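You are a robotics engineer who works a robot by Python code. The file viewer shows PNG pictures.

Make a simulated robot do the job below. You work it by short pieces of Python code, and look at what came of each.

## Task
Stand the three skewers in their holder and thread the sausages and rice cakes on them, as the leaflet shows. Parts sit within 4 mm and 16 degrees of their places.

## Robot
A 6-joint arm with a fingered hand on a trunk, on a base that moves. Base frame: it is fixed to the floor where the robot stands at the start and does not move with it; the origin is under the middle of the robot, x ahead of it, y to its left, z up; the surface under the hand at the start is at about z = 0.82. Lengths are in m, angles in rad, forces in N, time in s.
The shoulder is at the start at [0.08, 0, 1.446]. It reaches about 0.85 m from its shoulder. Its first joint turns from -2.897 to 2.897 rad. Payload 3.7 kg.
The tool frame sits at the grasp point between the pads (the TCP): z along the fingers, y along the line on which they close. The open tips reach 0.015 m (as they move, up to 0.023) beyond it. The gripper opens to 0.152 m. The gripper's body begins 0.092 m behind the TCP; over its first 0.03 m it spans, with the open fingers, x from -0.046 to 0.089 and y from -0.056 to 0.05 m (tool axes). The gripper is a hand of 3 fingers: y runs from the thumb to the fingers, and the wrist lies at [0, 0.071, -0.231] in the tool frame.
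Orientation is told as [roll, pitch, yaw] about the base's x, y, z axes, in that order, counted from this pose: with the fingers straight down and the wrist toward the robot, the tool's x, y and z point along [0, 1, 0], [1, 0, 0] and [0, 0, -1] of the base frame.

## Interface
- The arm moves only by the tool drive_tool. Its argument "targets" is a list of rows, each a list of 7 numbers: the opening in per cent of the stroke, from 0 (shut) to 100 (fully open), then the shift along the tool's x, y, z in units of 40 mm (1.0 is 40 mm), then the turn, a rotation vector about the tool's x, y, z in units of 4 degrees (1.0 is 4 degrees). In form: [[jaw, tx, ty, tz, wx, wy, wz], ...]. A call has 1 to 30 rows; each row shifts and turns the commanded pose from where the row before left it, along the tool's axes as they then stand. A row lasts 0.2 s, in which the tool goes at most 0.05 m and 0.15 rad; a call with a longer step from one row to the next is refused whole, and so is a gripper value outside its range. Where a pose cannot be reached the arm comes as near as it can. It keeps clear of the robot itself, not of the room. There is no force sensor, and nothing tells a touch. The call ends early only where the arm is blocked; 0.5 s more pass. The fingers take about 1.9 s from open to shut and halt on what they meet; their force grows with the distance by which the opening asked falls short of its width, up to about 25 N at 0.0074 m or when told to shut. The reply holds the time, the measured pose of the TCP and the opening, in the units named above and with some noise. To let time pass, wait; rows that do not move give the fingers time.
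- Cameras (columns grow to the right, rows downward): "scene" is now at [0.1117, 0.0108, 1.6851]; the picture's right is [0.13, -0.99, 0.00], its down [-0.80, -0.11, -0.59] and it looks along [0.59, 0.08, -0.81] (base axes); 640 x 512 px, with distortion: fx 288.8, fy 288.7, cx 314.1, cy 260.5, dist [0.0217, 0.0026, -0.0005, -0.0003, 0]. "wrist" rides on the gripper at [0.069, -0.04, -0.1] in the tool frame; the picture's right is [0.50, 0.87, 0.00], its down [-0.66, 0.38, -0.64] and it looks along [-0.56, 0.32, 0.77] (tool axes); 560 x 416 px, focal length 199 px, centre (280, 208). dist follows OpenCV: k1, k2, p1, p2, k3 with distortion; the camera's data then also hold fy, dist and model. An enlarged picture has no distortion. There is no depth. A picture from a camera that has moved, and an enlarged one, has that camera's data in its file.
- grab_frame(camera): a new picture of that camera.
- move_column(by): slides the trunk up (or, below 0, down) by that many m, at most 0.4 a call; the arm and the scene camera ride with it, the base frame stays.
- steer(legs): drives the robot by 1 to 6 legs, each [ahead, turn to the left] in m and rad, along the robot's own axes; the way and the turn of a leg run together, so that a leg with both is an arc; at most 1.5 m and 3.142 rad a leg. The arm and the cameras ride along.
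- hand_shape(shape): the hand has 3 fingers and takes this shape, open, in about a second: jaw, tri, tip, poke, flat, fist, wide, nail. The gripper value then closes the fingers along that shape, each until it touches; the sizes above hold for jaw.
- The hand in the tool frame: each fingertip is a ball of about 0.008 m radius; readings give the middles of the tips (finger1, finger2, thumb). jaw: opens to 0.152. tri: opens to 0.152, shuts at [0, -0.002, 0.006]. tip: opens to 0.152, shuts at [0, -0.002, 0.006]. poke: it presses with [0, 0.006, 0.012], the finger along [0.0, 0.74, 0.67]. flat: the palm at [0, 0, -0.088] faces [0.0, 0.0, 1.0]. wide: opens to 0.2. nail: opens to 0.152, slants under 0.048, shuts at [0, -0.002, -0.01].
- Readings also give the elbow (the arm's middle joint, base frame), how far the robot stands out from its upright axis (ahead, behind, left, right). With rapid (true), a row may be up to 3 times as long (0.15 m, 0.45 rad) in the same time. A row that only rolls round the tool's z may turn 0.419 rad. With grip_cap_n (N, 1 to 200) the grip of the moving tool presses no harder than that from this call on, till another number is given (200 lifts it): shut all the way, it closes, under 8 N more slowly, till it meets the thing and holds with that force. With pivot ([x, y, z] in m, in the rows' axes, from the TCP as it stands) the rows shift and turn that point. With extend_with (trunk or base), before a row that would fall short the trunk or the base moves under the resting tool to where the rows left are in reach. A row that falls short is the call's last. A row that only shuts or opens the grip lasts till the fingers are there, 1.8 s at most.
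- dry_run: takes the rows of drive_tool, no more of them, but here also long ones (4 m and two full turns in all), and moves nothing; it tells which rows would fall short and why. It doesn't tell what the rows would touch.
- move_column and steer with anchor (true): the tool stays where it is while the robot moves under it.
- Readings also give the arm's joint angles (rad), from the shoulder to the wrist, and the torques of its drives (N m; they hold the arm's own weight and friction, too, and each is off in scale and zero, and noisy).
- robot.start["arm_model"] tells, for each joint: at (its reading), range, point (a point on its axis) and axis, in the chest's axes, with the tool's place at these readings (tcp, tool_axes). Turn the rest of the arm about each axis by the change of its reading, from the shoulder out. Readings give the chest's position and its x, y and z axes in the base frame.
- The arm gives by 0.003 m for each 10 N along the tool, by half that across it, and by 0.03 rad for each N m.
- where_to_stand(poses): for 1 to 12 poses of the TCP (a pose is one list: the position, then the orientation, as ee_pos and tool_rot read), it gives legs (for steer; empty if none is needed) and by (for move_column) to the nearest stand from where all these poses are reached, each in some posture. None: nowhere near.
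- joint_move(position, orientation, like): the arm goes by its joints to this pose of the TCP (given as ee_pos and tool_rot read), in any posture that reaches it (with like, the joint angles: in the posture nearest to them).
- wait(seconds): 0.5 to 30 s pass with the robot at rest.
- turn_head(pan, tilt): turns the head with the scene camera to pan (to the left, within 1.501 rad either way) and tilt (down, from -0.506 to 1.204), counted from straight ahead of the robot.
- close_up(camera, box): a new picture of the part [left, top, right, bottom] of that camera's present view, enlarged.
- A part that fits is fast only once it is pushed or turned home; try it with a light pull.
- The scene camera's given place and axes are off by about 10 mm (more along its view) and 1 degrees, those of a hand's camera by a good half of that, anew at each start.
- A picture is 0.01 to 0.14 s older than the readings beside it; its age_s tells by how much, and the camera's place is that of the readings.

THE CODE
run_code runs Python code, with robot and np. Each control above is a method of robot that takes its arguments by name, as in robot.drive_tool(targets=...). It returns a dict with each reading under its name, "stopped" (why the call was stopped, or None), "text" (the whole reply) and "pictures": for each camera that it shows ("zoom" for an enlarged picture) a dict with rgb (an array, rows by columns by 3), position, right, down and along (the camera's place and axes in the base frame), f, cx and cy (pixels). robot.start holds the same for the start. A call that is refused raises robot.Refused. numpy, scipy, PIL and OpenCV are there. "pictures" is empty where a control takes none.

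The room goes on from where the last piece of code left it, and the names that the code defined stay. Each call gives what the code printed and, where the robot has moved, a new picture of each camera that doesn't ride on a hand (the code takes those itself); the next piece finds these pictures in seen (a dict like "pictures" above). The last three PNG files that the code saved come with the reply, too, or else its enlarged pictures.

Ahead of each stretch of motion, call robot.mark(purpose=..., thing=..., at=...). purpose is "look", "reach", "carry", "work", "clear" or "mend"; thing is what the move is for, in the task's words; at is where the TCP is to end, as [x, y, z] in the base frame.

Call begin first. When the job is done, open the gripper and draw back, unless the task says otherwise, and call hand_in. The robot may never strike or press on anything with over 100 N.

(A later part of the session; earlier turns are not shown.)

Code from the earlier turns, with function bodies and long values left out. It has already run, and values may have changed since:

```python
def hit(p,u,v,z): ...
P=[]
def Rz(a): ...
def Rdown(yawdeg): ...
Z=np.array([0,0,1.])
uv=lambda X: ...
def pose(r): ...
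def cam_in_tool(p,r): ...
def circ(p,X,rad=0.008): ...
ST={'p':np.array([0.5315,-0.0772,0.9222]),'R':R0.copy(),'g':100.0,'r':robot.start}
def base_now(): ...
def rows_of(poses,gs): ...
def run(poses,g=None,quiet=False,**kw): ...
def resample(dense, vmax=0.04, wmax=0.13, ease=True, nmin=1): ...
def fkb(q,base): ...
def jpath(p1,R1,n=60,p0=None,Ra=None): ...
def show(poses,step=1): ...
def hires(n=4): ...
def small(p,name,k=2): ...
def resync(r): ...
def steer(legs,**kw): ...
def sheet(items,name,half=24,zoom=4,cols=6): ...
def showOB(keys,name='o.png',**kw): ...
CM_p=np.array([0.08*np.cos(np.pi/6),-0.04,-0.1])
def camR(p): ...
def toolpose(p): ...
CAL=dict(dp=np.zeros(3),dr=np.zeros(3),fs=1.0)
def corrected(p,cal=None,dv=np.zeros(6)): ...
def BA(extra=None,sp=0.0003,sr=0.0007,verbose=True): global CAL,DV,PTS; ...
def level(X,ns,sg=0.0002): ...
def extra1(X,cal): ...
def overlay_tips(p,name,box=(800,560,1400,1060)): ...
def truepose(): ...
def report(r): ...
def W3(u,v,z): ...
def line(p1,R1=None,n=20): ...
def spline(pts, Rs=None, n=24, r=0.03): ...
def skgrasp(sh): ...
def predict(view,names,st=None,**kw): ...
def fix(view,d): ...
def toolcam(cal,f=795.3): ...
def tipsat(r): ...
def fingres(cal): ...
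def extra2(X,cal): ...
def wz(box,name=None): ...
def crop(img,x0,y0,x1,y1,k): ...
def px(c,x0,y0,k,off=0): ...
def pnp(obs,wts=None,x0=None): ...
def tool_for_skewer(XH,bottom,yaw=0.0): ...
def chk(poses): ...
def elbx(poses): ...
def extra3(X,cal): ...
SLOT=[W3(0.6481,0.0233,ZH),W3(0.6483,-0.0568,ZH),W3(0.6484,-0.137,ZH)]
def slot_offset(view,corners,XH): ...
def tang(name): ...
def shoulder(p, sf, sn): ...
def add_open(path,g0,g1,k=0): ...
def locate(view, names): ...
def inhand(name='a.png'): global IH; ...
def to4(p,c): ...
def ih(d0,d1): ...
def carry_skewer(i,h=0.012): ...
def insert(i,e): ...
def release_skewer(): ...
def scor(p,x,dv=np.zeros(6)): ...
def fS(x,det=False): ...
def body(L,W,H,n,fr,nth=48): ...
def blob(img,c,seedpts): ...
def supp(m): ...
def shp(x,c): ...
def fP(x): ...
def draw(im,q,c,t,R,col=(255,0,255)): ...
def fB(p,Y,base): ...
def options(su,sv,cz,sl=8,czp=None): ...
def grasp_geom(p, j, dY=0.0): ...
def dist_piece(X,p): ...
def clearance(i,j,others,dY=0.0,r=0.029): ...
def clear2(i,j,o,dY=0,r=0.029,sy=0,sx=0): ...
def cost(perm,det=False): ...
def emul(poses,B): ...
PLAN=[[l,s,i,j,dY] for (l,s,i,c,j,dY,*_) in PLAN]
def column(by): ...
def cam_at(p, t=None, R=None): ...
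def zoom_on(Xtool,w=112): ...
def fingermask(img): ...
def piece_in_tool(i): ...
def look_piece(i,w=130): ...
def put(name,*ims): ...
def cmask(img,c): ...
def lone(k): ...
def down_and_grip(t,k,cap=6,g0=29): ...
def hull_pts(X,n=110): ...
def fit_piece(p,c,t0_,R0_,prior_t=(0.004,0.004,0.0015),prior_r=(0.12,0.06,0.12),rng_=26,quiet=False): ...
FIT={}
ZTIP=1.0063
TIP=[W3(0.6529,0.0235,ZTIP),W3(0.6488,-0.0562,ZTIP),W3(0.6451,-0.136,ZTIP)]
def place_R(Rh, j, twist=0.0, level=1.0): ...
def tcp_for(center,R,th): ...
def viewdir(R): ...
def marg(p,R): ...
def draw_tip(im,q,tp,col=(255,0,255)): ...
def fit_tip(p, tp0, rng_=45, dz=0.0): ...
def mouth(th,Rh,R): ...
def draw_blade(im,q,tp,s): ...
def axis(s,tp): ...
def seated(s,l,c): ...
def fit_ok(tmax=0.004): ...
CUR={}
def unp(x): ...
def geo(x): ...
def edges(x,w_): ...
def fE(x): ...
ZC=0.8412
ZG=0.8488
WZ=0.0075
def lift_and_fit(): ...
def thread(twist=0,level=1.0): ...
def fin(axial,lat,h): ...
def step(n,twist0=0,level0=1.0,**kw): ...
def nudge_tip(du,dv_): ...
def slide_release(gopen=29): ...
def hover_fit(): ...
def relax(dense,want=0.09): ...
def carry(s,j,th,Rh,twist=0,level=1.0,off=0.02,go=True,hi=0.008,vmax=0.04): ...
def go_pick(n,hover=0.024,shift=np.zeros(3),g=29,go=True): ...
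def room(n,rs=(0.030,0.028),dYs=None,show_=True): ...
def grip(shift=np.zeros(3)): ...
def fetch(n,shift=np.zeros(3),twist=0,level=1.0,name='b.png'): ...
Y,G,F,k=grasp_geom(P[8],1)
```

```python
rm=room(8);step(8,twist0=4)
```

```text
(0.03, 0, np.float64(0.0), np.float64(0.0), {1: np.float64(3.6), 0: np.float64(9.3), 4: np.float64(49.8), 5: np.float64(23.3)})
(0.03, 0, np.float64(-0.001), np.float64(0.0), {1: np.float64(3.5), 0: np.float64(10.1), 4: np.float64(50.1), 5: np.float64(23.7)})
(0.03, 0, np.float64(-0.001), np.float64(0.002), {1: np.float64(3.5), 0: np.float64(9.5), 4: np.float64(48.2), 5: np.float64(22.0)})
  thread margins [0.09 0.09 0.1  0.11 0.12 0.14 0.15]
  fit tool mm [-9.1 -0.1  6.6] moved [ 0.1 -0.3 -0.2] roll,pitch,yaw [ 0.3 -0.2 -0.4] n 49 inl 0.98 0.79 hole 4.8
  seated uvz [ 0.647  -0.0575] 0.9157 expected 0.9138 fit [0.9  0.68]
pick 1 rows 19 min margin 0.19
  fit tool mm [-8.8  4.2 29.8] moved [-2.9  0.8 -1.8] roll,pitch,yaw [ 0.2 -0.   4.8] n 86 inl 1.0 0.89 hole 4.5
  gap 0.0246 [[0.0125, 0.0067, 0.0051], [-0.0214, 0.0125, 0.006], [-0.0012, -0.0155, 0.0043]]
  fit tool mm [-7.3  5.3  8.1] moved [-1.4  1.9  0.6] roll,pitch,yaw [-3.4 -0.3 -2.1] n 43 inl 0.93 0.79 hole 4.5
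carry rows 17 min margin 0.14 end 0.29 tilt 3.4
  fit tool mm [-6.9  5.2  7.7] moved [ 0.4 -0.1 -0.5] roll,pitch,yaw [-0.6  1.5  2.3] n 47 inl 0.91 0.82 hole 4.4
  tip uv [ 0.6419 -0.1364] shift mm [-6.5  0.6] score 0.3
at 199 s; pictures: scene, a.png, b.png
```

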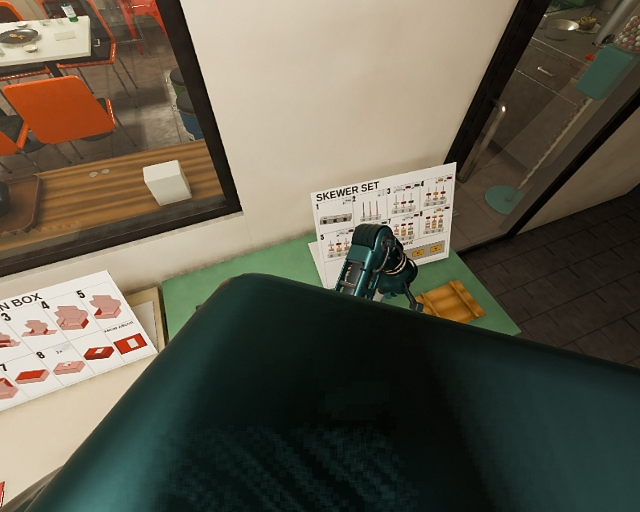

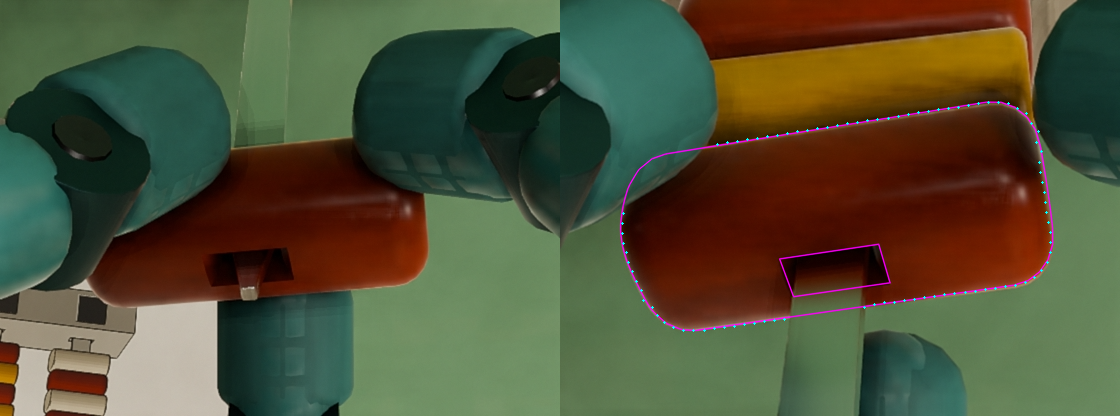

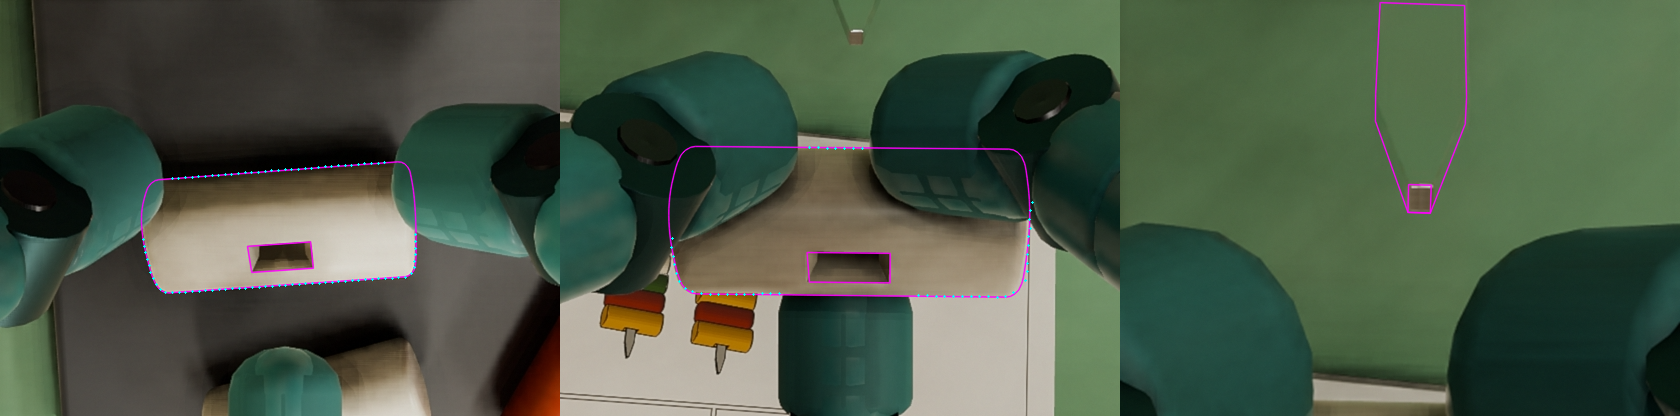

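```python
rm=room(9);step(9)
```

```text
(0.03, 0, np.float64(0.0), np.float64(0.0), {6: np.float64(3.6), 9: np.float64(16.3), 5: np.float64(15.4)})
(0.03, 0, np.float64(-0.001), np.float64(0.0), {6: np.float64(3.5), 9: np.float64(16.5), 5: np.float64(16.2)})
(0.03, 0, np.float64(-0.001), np.float64(0.002), {6: np.float64(3.5), 9: np.float64(14.6), 5: np.float64(17.5)})
  thread margins [0.29 0.3  0.3  0.3  0.31 0.32 0.33 0.35 0.37]
  fit tool mm [-7.3  5.1  8.1] moved [-0.4 -0.2  0.5] roll,pitch,yaw [-0.8 -1.2 -2.4] n 47 inl 0.89 0.71 hole 4.5
  seated uvz [ 0.6455 -0.1371] 0.9157 expected 0.9138 fit [0.98 0.79]
pick 6 rows 16 min margin 0.25
  fit tool mm [ 5.8  3.9 34.1] moved [-0.1  0.5  2.5] roll,pitch,yaw [ 0.2  0.4 -0.9] n 102 inl 0.98 0.75 hole 4.8
  gap 0.0251 [[0.0203, 0.0108, 0.0062], [-0.0134, 0.0073, 0.0039], [0.0002, -0.0166, 0.0049]]
  fit tool mm [5.4 2.9 6.1] moved [-0.4 -0.5 -1.4] roll,pitch,yaw [-2.6 -0.7 -0.9] n 66 inl 0.97 0.68 hole 4.8
carry rows 9 min margin 0.35 end 0.35 tilt 2.7
  fit tool mm [5.5 2.8 6.1] moved [ 0. -0.  0.] roll,pitch,yaw [ 0.4 -0.2 -0.1] n 65 inl 0.98 0.82 hole 4.8
  tip uv [0.6537 0.0231] shift mm [ 5.6 -0.2] score 0.39
at 213 s; pictures: scene, a.png, b.png
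```

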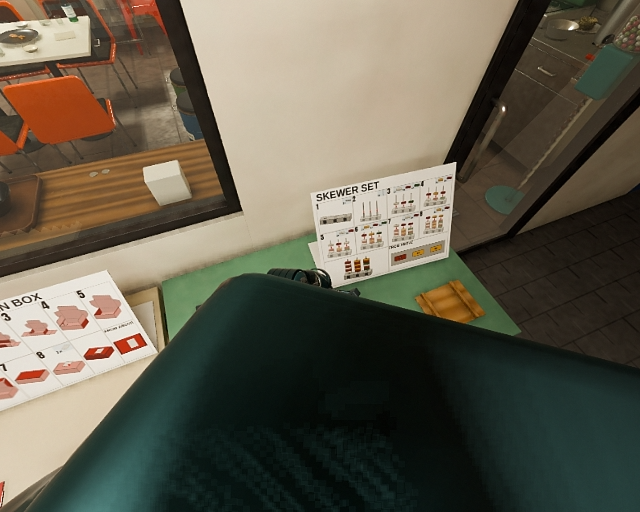

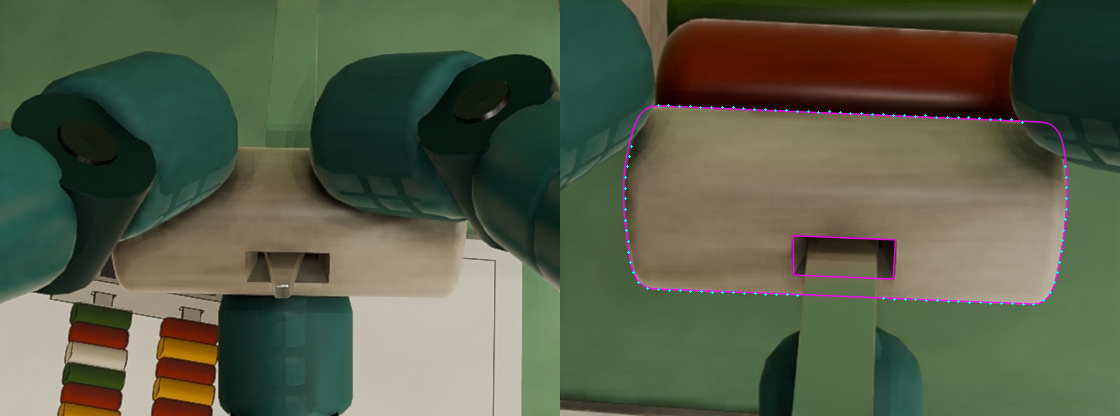

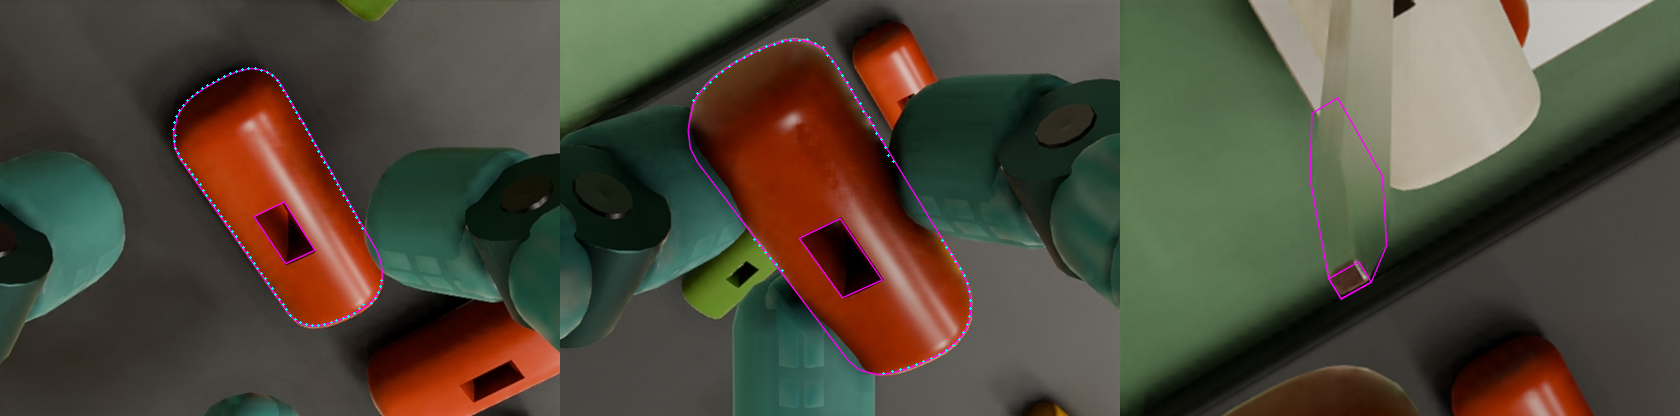

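```python
def look_piece(i,w=130):
    t0_,R0_=piece_in_tool(i);p=zoom_on(t0_,w);t,R,im=fit_piece(p,P[i]['c'],t0_,R0_,(0.004,0.004,0.001),(0.01,0.01,0.15))
    ez=(truepose()[0]-ST['p'])[2];z=0.45*t[2]+0.55*(t0_[2]+0.5*ez);o=CM_p+CAL['dp'];t=o+(t-o)*(z-o[2])/(t[2]-o[2]);return t,R,im
step(10)
```

```text
thread margins [0.34 0.31 0.29 0.29 0.29 0.29 0.3  0.31 0.32 0.32]
  fit tool mm [5.4 2.9 6.2] moved [-0.1  0.1  0.1] roll,pitch,yaw [ 0.7 -0.7  0.4] n 65 inl 0.98 0.68 hole 4.8
  seated uvz [0.6473 0.0229] 0.9324 expected 0.9326 fit [0.91 0.61]
pick 12 rows 13 min margin 0.21
  fit tool mm [ 7.3  4.3 31.4] moved [ 1.4  0.9 -0.2] roll,pitch,yaw [ 0.7  0.  -0.3] n 98 inl 0.99 1.0 hole 4.8
  gap 0.0259 [[0.0191, 0.011, 0.0073], [-0.0158, 0.0092, 0.0048], [0.0001, -0.0178, 0.0054]]
  fit tool mm [4.5 2.6 8.1] moved [-1.4 -0.8  0.6] roll,pitch,yaw [-1.1 -0.2  2.5] n 74 inl 0.96 0.71 hole 4.8
carry rows 12 min margin 0.24 end 0.24 tilt 1.1
  fit tool mm [4.5 2.5 8. ] moved [-0.  -0.2 -0.2] roll,pitch,yaw [0.1 0.5 0.1] n 72 inl 0.89 0.82 hole 4.8
  tip uv [ 0.6538 -0.0545] shift mm [5.5 2.3] score 0.36
at 227 s; pictures: scene, a.png, b.png
```

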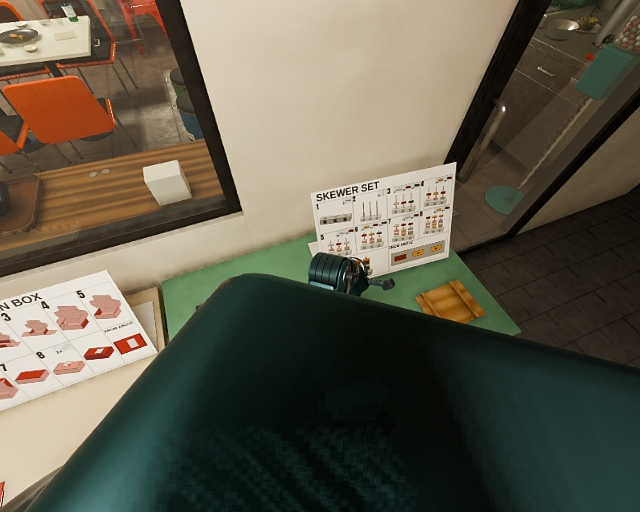

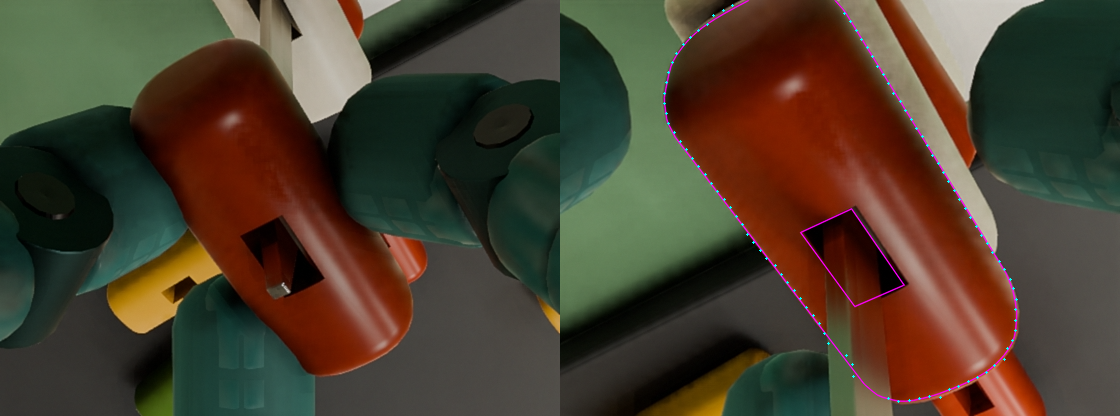

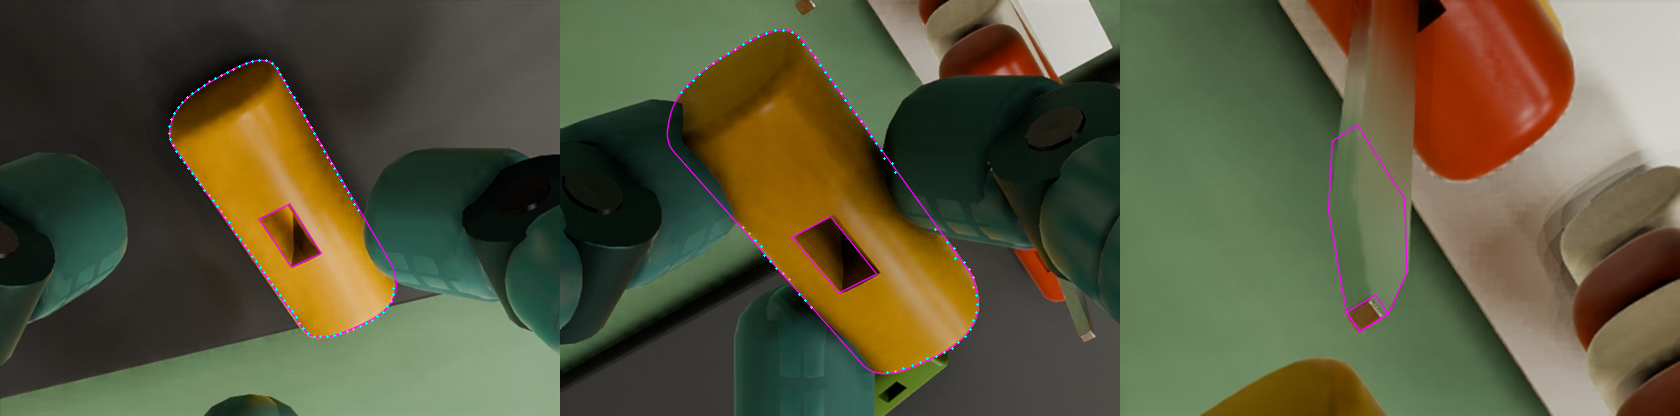

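```python
def tip_of(s):
    pt=zoom_on(ST['R'].T@(TIP[s]-0.008*Z-ST['p']),60);return fit_tip(pt,np.r_[SLOT[s][:2],ZTIP],rng_=80,dz=CUR['dz'])
tp,im=tip_of(0);put('c.png',im)
step(None)
for j_,dYs in((4,[-12,-8,-4]),(2,[-4,0,4,8])):
    PLAN[11][3]=j_;print('j',j_,[(d,round(float(min(marg(grasp_geom(P[9],j_,d)[1]+Z*h,Rdown(grasp_geom(P[9],j_,d)[0])) for h in(0,0.04))),2)) for d in dYs]);rm=room(11,rs=(0.030,0.033,0.036),dYs=dYs)
print([[round(float(marg(np.r_[SLOT[2][:2],z],Rdown(131.8+d))),2) for d in(-8,-4,0)] for z in(1.03,1.0,0.94)])
```

```text
tip uv [0.6461 0.0264] shift mm [-2.   3.1] score 0.5
  thread margins [0.23 0.21 0.19 0.19 0.19 0.19 0.2  0.2  0.21 0.21]
  fit tool mm [4.7 2.5 7.7] moved [ 0.2 -0.  -0.3] roll,pitch,yaw [-1.9 -0.1  0.5] n 72 inl 0.85 0.75 hole 4.8
  seated uvz [ 0.6458 -0.0571] 0.9336 expected 0.9326 fit [1.   0.71]
j 4 [(-12, 0.23), (-8, 0.12), (-4, 0.02)]
(0.033, -12, np.float64(0.005), np.float64(0.004), {9: np.float64(2.7), 14: np.float64(30.2), 10: np.float64(1.4)})
(0.033, -12, np.float64(0.005), np.float64(0.002), {9: np.float64(1.0), 14: np.float64(32.1), 10: np.float64(1.4)})
(0.03, -12, np.float64(0.003), np.float64(0.004), {9: np.float64(0.8), 14: np.float64(32.8), 10: np.float64(0.9)})
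j 2 [(-4, 0.09), (0, 0.12), (4, 0.14), (8, 0.17)]
(0.03, -4, np.float64(0.005), np.float64(0.002), {9: np.float64(-1.2), 14: np.float64(38.0), 10: np.float64(-1.2)})
(0.03, -4, np.float64(0.005), np.float64(0.004), {9: np.float64(-0.4), 14: np.float64(36.1), 10: np.float64(-1.5)})
(0.03, -4, np.float64(0.004000000000000001), np.float64(0.0), {9: np.float64(-1.4), 14: np.float64(40.2), 10: np.float64(-1.9)})
[[0.15, 0.07, 0.0], [0.17, 0.09, 0.01], [0.22, 0.13, 0.04]]
at 232 s; pictures: scene, c.png, a.png
```

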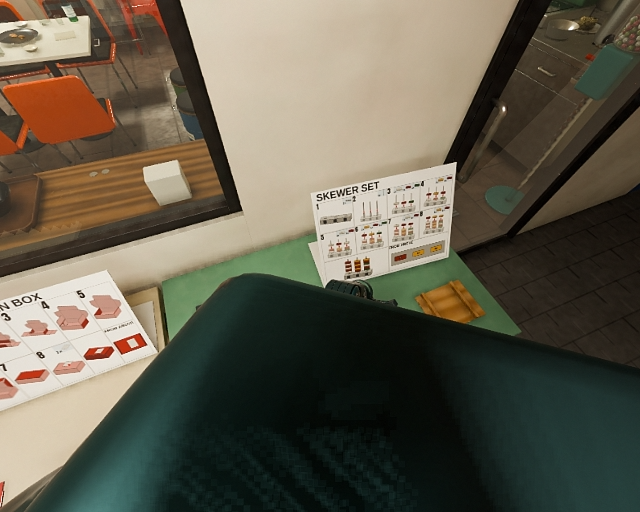

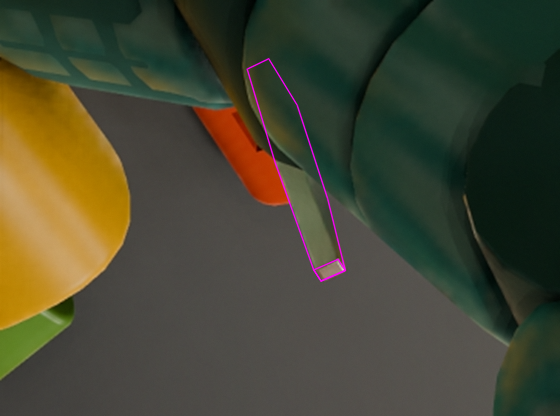

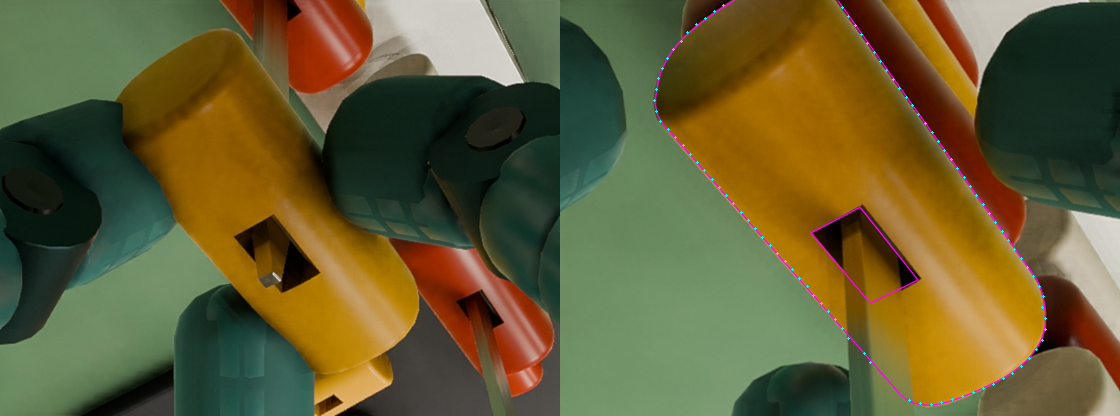

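```python
PLAN[11][3:]=[4,-12]
Y,G,F,k=grasp_geom(P[9],4,-12)
a9=np.array([np.cos(np.radians(P[9]['ang'])),np.sin(np.radians(P[9]['ang'])),0]);b9=np.cross(a9,Z);kn=int(np.argmin([f@a9 for f in F]));print(k,kn,b9@(np.r_[P[10]['xy']-P[9]['xy'],0]))
def near_pose(ctr,a_,b_,dY,h,a9=a9,b9=b9):
    Y,G,F,k=grasp_geom(P[9],4,dY);return (ctr+a_*a9+b_*b9-0.030*F[kn]+Z*(h+0.0063),Rdown(Y))
c9=np.r_[P[9]['xy'],ZC]
WAY=[(-0.0352,0.0115,-12),(-0.0325,0.0155,-11),(-0.029,0.0183,-9),(-0.0258,0.0195,-7),(-0.025,0.0195,-6.5)]
for w_ in WAY:
    p,R=near_pose(c9,*w_,0.0013);print(w_,round(marg(p,R),2),[[round(min(dist_piece(p+R@lone(m)*(0.03+t*.49)+Z*(t-0.0063),P[o])-0.0083 for t in(0,.003,.006))*1000,1) for m in range(3)] for o in(9,10)])
im=go_pick(11,shift=near_pose(c9,*WAY[0],ZG-ZC-0.0063)[0]-G)
t10,R10,im2=look_piece(10);put('a.png',im,im2)
```

```text
1 0 0.03381276383940097
(-0.0352, 0.0115, -12) 0.28 [[np.float64(2.4), np.float64(8.4), np.float64(3.6)], [np.float64(1.1), np.float64(47.2), np.float64(14.2)]]
(-0.0325, 0.0155, -11) 0.25 [[np.float64(1.8), np.float64(5.0), np.float64(6.7)], [np.float64(-2.3), np.float64(44.2), np.float64(16.1)]]
(-0.029, 0.0183, -9) 0.19 [[np.float64(1.6), np.float64(3.4), np.float64(7.7)], [np.float64(-4.4), np.float64(43.1), np.float64(19.7)]]
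(-0.0258, 0.0195, -7) 0.13 [[np.float64(1.3), np.float64(3.3), np.float64(7.5)], [np.float64(-5.0), np.float64(43.4), np.float64(23.2)]]
(-0.025, 0.0195, -6.5) 0.12 [[np.float64(1.1), np.float64(3.6), np.float64(7.2)], [np.float64(-4.8), np.float64(43.8), np.float64(24.1)]]
pick 9 rows 12 min margin 0.07
  fit tool mm [-7.8 -1.3 35.2] moved [-1.7  2.2  3.6] roll,pitch,yaw [-1.2 -0.2 -0.6] n 94 inl 0.98 1.0 hole 4.8
  fit tool mm [39.6 -0.9 34. ] moved [-0.6  1.7  2.4] roll,pitch,yaw [-1.2  0.1  0.4] n 110 inl 0.96 0.86 hole 4.7
at 235 s; pictures: scene, a.png
```

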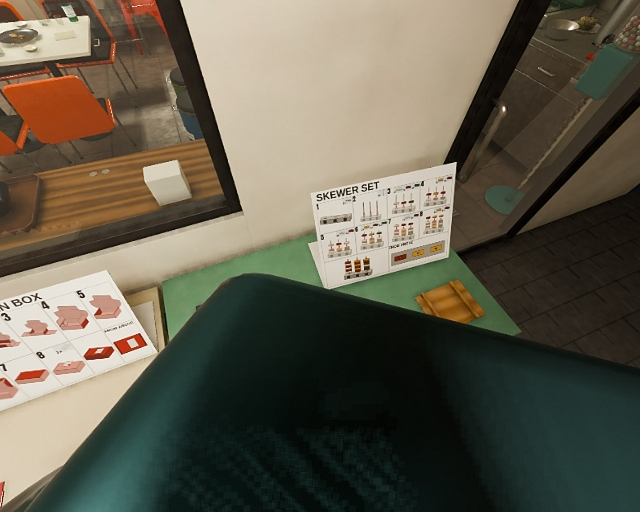

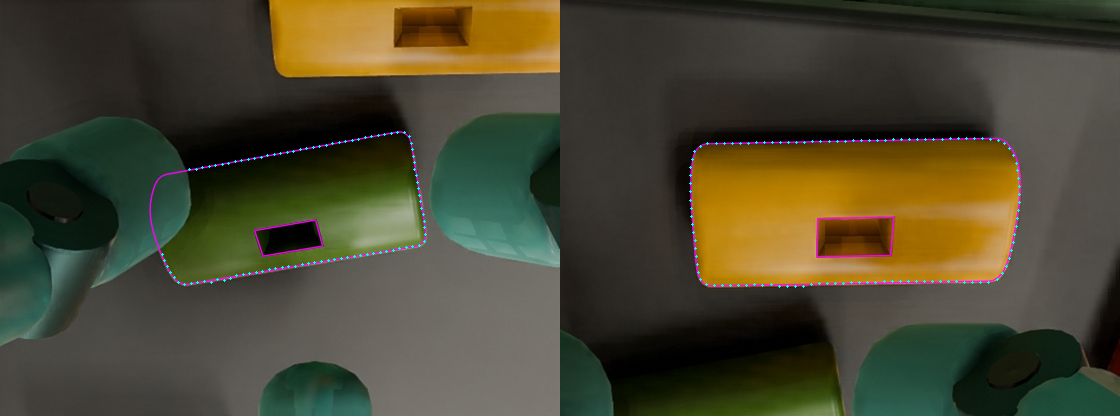

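```python
ctr=ST['p']+ST['R']@CUR['t'];print((ctr-c9)*1000)
ps=[near_pose(ctr,*WAY[0],h) for h in(0.018,0.009,0.003,0.0013)]+[near_pose(ctr,*w_,0.0013) for w_ in WAY[1:]]
run(ps,29)
t0_=ST['R'].T@(ctr-ST['p']);R0_=ST['R'].T@Rz(np.radians(P[9]['ang']))
t,R,im=fit_piece(zoom_on(t0_,150),'G',t0_,R0_,(0.006,0.006,0.002),(0.1,0.02,0.2),rng_=30);CUR.update(t=t,R=R);put('a.png',im)
```

```text
[-1.5777  1.2062 -2.2309]
t 237.0 stop None uvz [0.7594 0.1572] 0.8474 err uvz mm [-0.4  0.7  0.9] rot err [-0.01  0.23 -0.3 ] gap 0.0448 chest 1.4778
  q [1.056, 0.101, 0.0, 1.358, -0.166, -0.778, -2.885] tips [[0.0269, 0.0152, 0.0059], [-0.0258, 0.0145, 0.0062], [0.0007, -0.0305, 0.0061]]
  fit tool mm [-5.1  4.3  7. ] moved [-0.5 -2.2 -0.6] roll,pitch,yaw [-0.9  0.5  0.2] n 100 inl 0.96 0.96 hole 4.8
at 237 s; pictures: scene, a.png
```

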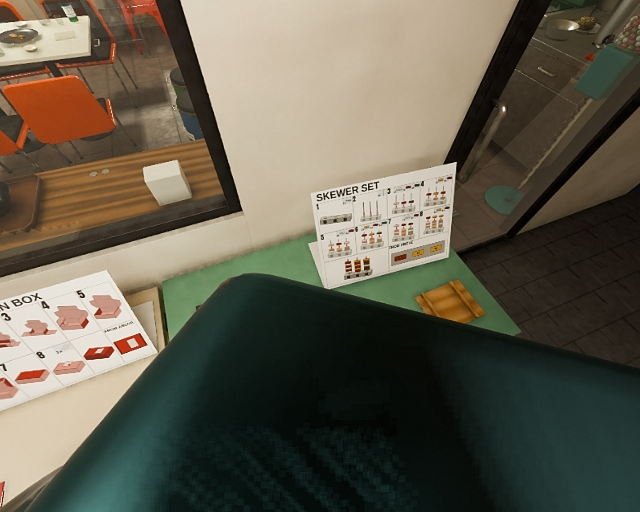

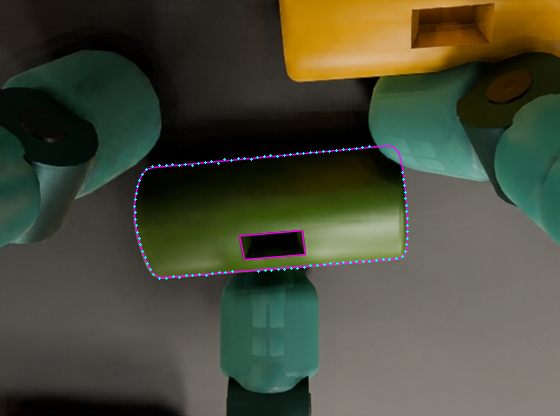

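```python
k=CUR['k'];axt=np.cross([0,0,1],lone(k));e=ST['R']@axt;e*=np.sign(e@a9);p1=ST['p']+e*0.002
run([(p1,ST['R'])]*3,[29,29,0],grip_cap_n=6,quiet=True)
ims=[lift_and_fit()];ok=fit_ok(0.006)
def remap(i):
    t0_,R0_=piece_in_tool(i);t,R,im=fit_piece(zoom_on(t0_,130),P[i]['c'],t0_,R0_,(0.008,0.008,0.001),(0.01,0.01,0.2),rng_=45)
    if FIT['q'][0]>0.8 and FIT['q'][1]>0.6:
        X=ST['p']+ST['R']@t;a_=ST['R']@R[:,0];P[i]['xy']=X[:2];P[i]['ang']=np.degrees(np.arctan2(a_[1],a_[0]));print('  part',i,uv(X),P[i]['ang'])
    return im
ims.append(remap(10));put('a.png',*ims)
if ok and carry(CUR['s'],CUR['j'],CUR['th'],CUR['Rh'],off=0.014): put('b.png',*hover_fit())
```

```text
gap 0.0248 [[0.0119, 0.007, 0.004], [-0.022, 0.0129, 0.0061], [0.0002, -0.0163, 0.0044]]
  fit tool mm [-6.7  7.6  6.9] moved [-0.8  4.2 -0.6] roll,pitch,yaw [-3.9 -0.6 -0. ] n 50 inl 0.96 0.96 hole 4.8
  fit tool mm [48.1  7.3 49.5] moved [ 4.7 -4.5 -0.9] roll,pitch,yaw [-0.2  0.   9. ] n 110 inl 0.96 1.0 hole 4.8
  part 10 [0.7396 0.1136] 27.275149011492918
carry rows 17 min margin 0.14 end 0.29 tilt 4.0
  fit tool mm [-6.9  7.6  6.9] moved [-0.1 -0.   0. ] roll,pitch,yaw [-0.5 -0.6 -0.3] n 47 inl 0.98 0.89 hole 4.7
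  tip uv [ 0.6428 -0.1374] shift mm [-5.6 -0.4] score 0.31
at 243 s; pictures: scene, a.png, b.png
```

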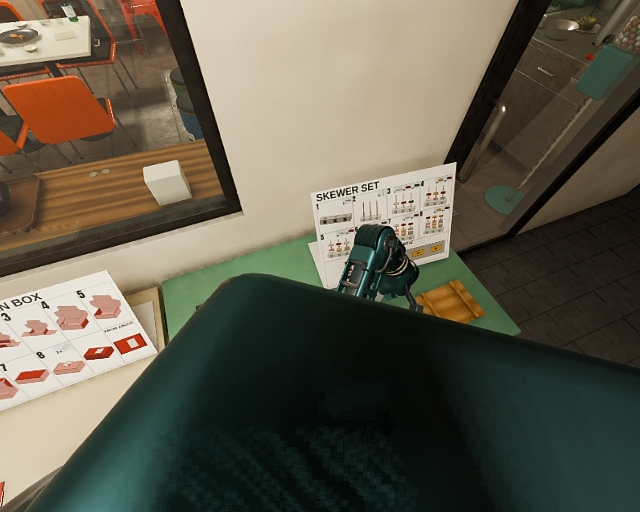

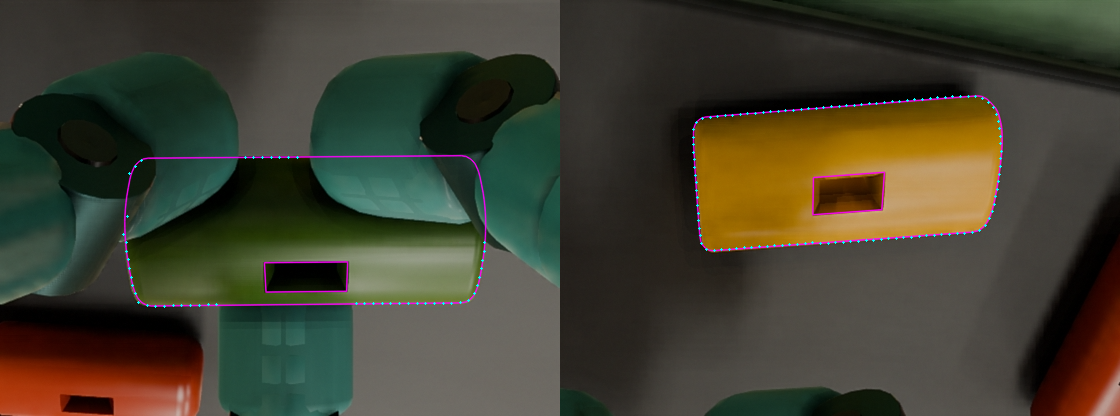

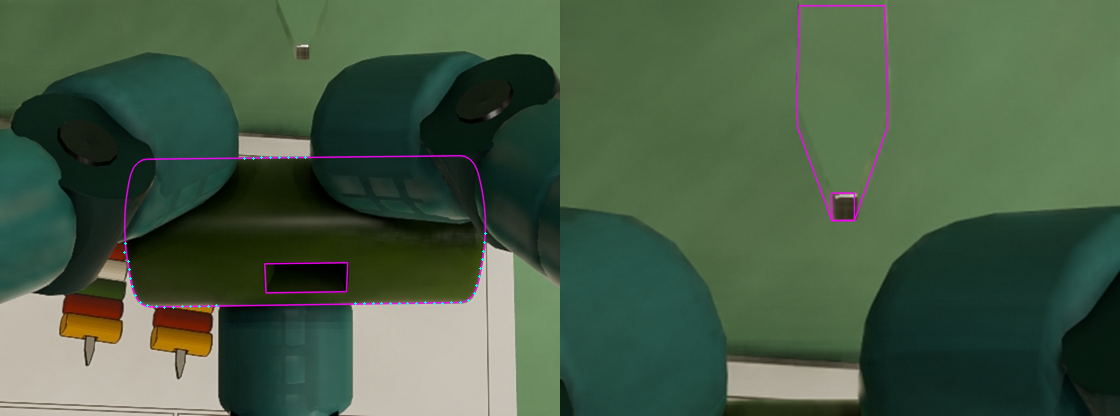

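```python
PLAN[16][2:]=[10,2,0];PLAN[17][2:]=[16,4,0];PLAN[12][4]=-3
step(12,twist=10)
```

```text
thread margins [0.29 0.29 0.29 0.29 0.31 0.32 0.33 0.35 0.37]
  fit tool mm [-7.2  7.7  6.8] moved [-0.3  0.1 -0.1] roll,pitch,yaw [ 3.  -0.8  1.3] n 45 inl 0.82 0.75 hole 4.7
  seated uvz [ 0.6467 -0.1367] 0.933 expected 0.9326 fit [1.   0.75]
pick 0 rows 20 min margin 0.24
  fit tool mm [-6.3  3.2 31.5] moved [-0.4 -0.2 -0.1] roll,pitch,yaw [0.1 0.  0.9] n 85 inl 1.0 0.89 hole 4.6
  gap 0.0248 [[0.0132, 0.0075, 0.0036], [-0.0212, 0.0122, 0.007], [-0.0001, -0.0172, 0.0045]]
  fit tool mm [-6.7  3.3  6.9] moved [-0.8 -0.1 -0.6] roll,pitch,yaw [-4.2  0.5  0.7] n 50 inl 1.0 0.93 hole 4.6
carry rows 16 min margin 0.07 end 0.07 tilt 4.2
  fit tool mm [-7.1  3.6  7.8] moved [-0.4  0.3  0.9] roll,pitch,yaw [ 0.3 -1.2 -0.1] n 44 inl 0.98 0.82 hole 4.4
  tip uv [0.6547 0.0235] shift mm [6.6 0.2] score 0.46
at 260 s; pictures: scene, a.png, b.png
```

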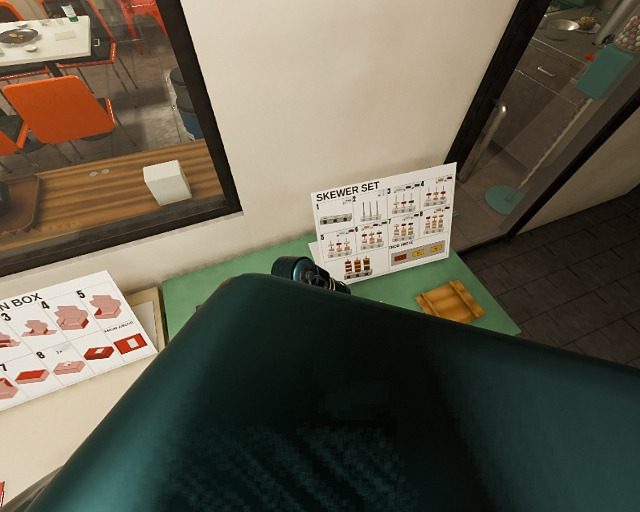

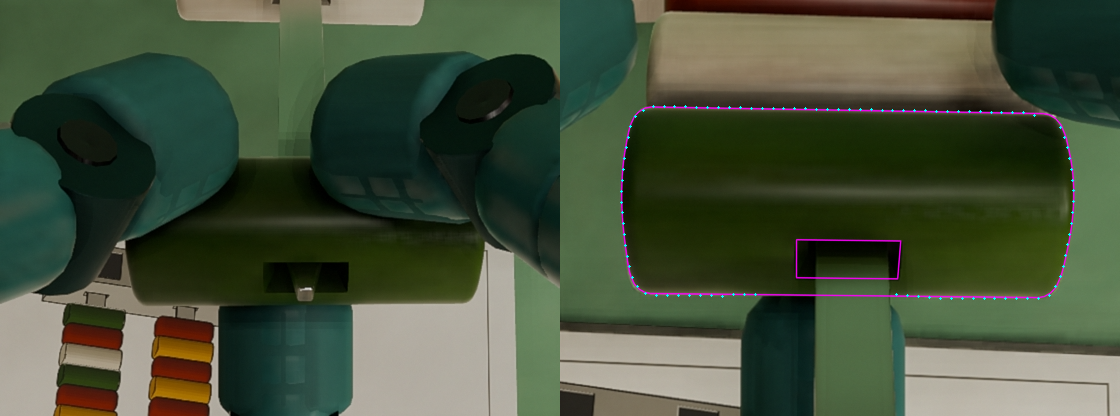

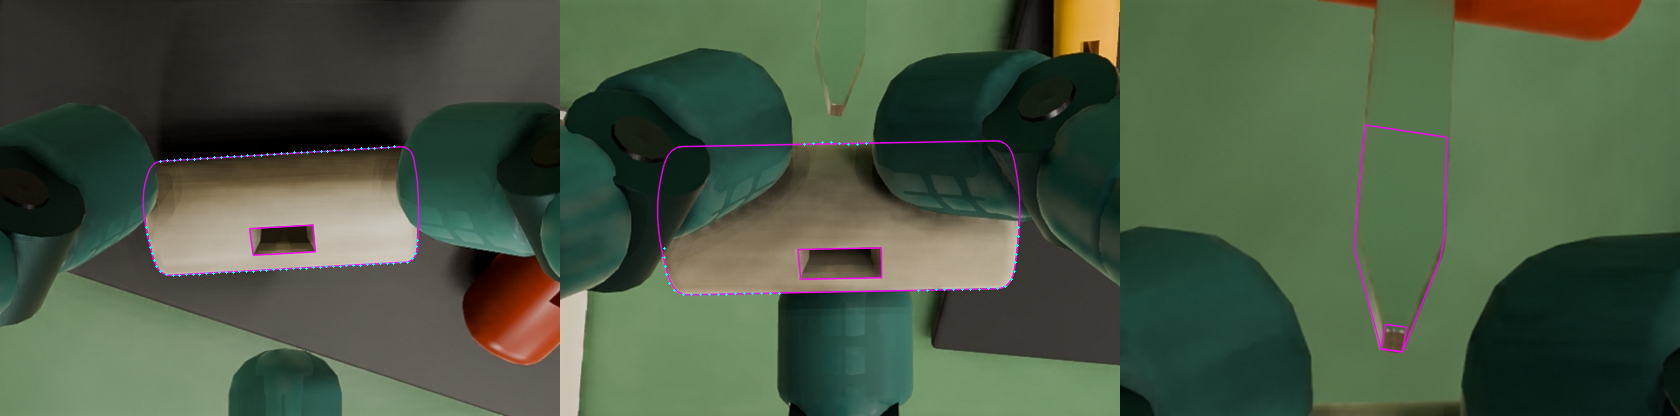

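```python
rm=room(13);step(13,twist0=7)
```

```text
(0.03, 0, np.float64(0.0), np.float64(0.0), {4: np.float64(3.6), 5: np.float64(6.7)})
(0.03, 0, np.float64(-0.001), np.float64(0.0), {4: np.float64(3.5), 5: np.float64(7.2)})
(0.03, 0, np.float64(-0.001), np.float64(0.002), {4: np.float64(3.5), 5: np.float64(5.4)})
  thread margins [0.04 0.04 0.06 0.07 0.07 0.07 0.08]
  fit tool mm [-6.6  3.4  7.4] moved [ 0.4 -0.2 -0.4] roll,pitch,yaw [-0.3 -0.4  0.9] n 44 inl 0.98 0.89 hole 4.4
  seated uvz [0.6519 0.0226] 0.9524 expected 0.9516 fit [0.99 0.61]
pick 4 rows 14 min margin 0.1
  fit tool mm [ 6.1  4.7 32.4] moved [0.2 1.3 0.8] roll,pitch,yaw [ 0.2  0.1 -0.1] n 98 inl 0.98 0.71 hole 4.8
  gap 0.028 [[0.0186, 0.0106, 0.0055], [-0.0153, 0.0077, 0.0045], [0.0, -0.0188, 0.0037]]
  fit tool mm [4.8 2.7 6.4] moved [-1.1 -0.7 -1.1] roll,pitch,yaw [-3.2 -0.2  0.6] n 67 inl 0.97 0.79 hole 4.8
carry rows 12 min margin 0.2 end 0.2 tilt 3.2
  fit tool mm [4.7 2.7 6.6] moved [-0.2 -0.1  0.1] roll,pitch,yaw [ 1.  -0.1  0.2] n 64 inl 1.0 0.79 hole 4.8
  tip uv [ 0.6447 -0.0577] shift mm [-3.6 -0.9] score 0.47
at 275 s; pictures: scene, a.png, b.png
```

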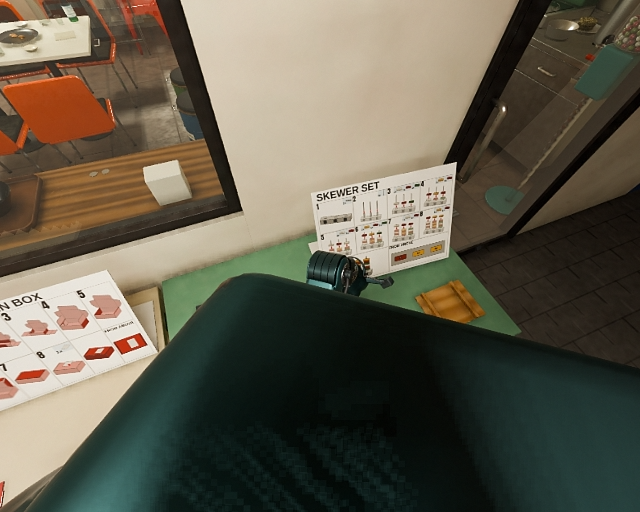

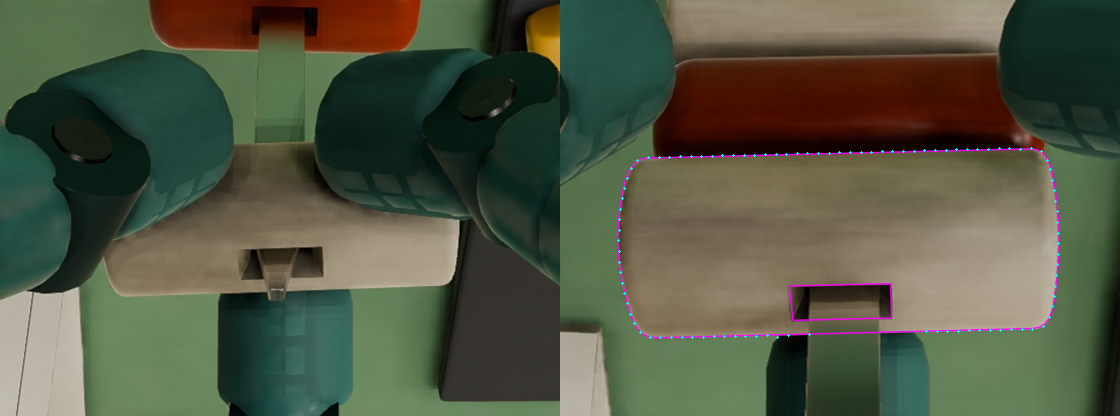

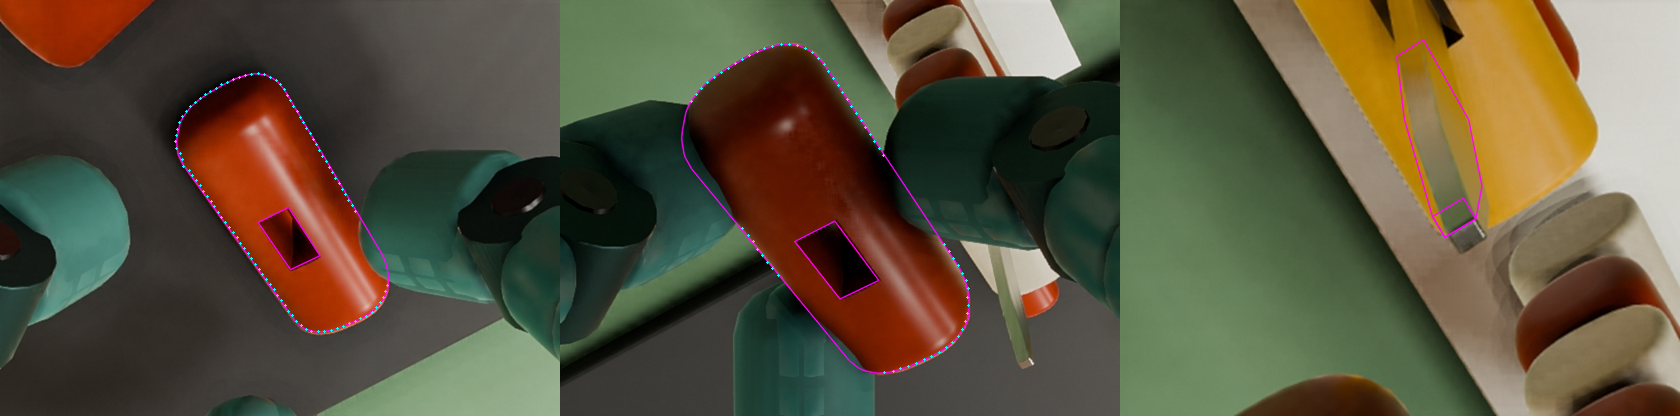

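```python
nudge_tip(11,19);tp,im=tip_of(0);put('c.png',im)
```

```text
[ 0.6447 -0.0561]
  tip uv [0.6453 0.0135] shift mm [-2.8 -9.8] score 0.4
at 275 s; pictures: a.png, c.png
```

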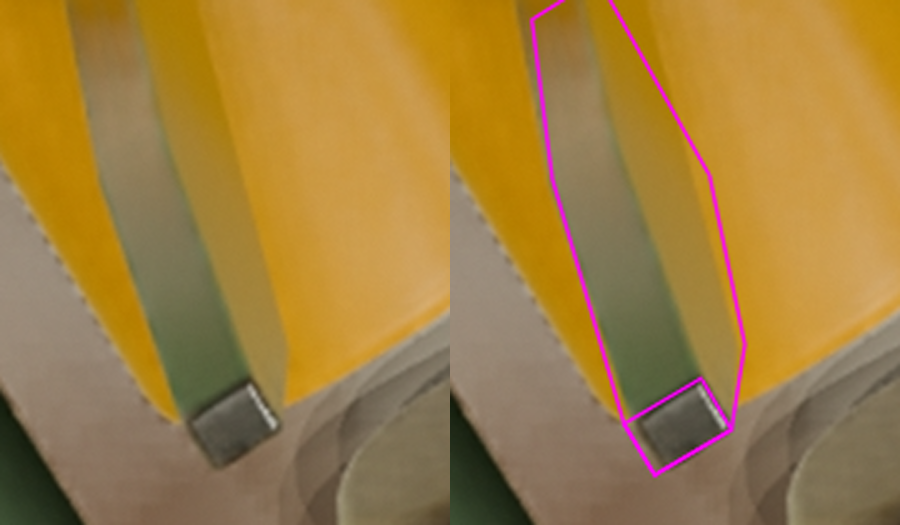

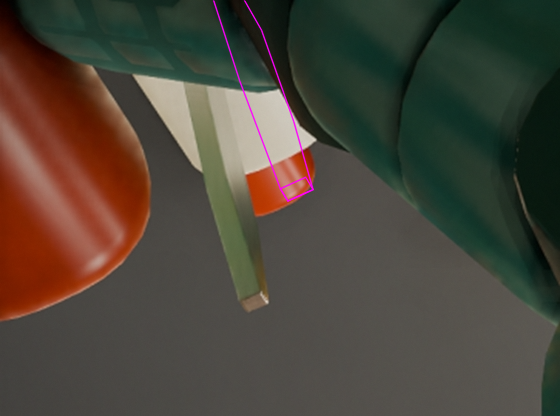

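```python
pt=zoom_on(ST['R'].T@(TIP[0]-0.008*Z-ST['p']),60);print('tip 1',uv(hit(cam_at(pt),255,301,ZTIP+CUR['dz'])))
nudge_tip(1,-1);step(14)
```

```text
tip 1 [0.6545 0.0248]
[ 0.6446 -0.0561]
  thread margins [0.19 0.17 0.15 0.14 0.14 0.14 0.15 0.15 0.16 0.16]
  fit tool mm [4.8 2.7 6.6] moved [ 0.1  0.  -0. ] roll,pitch,yaw [ 1.3  0.1 -0.5] n 67 inl 0.91 1.0 hole 4.8
  seated uvz [ 0.6496 -0.0572] 0.9519 expected 0.9516 fit [0.95 0.79]
pick 5 rows 14 min margin 0.07
  fit tool mm [-8.6  5.5 33. ] moved [-2.7  2.1  1.4] roll,pitch,yaw [-1.9  0.2  0.8] n 92 inl 1.0 0.96 hole 4.8
  gap 0.0275 [[0.0144, 0.0092, 0.0031], [-0.0206, 0.0107, 0.0063], [0.0003, -0.0181, 0.0044]]
  fit tool mm [-5.5  4.1  6.8] moved [ 0.4  0.7 -0.7] roll,pitch,yaw [-3.   0.1 -3.5] n 55 inl 0.96 0.79 hole 4.8
carry rows 16 min margin 0.14 end 0.31 tilt 3.0
  fit tool mm [-5.7  4.1  6.9] moved [-0.2 -0.1  0.1] roll,pitch,yaw [ 0.1 -1.4 -2.1] n 50 inl 0.94 0.75 hole 4.4
  tip uv [ 0.6414 -0.1356] shift mm [-7.   1.4] score 0.31
at 290 s; pictures: scene, a.png, b.png
```

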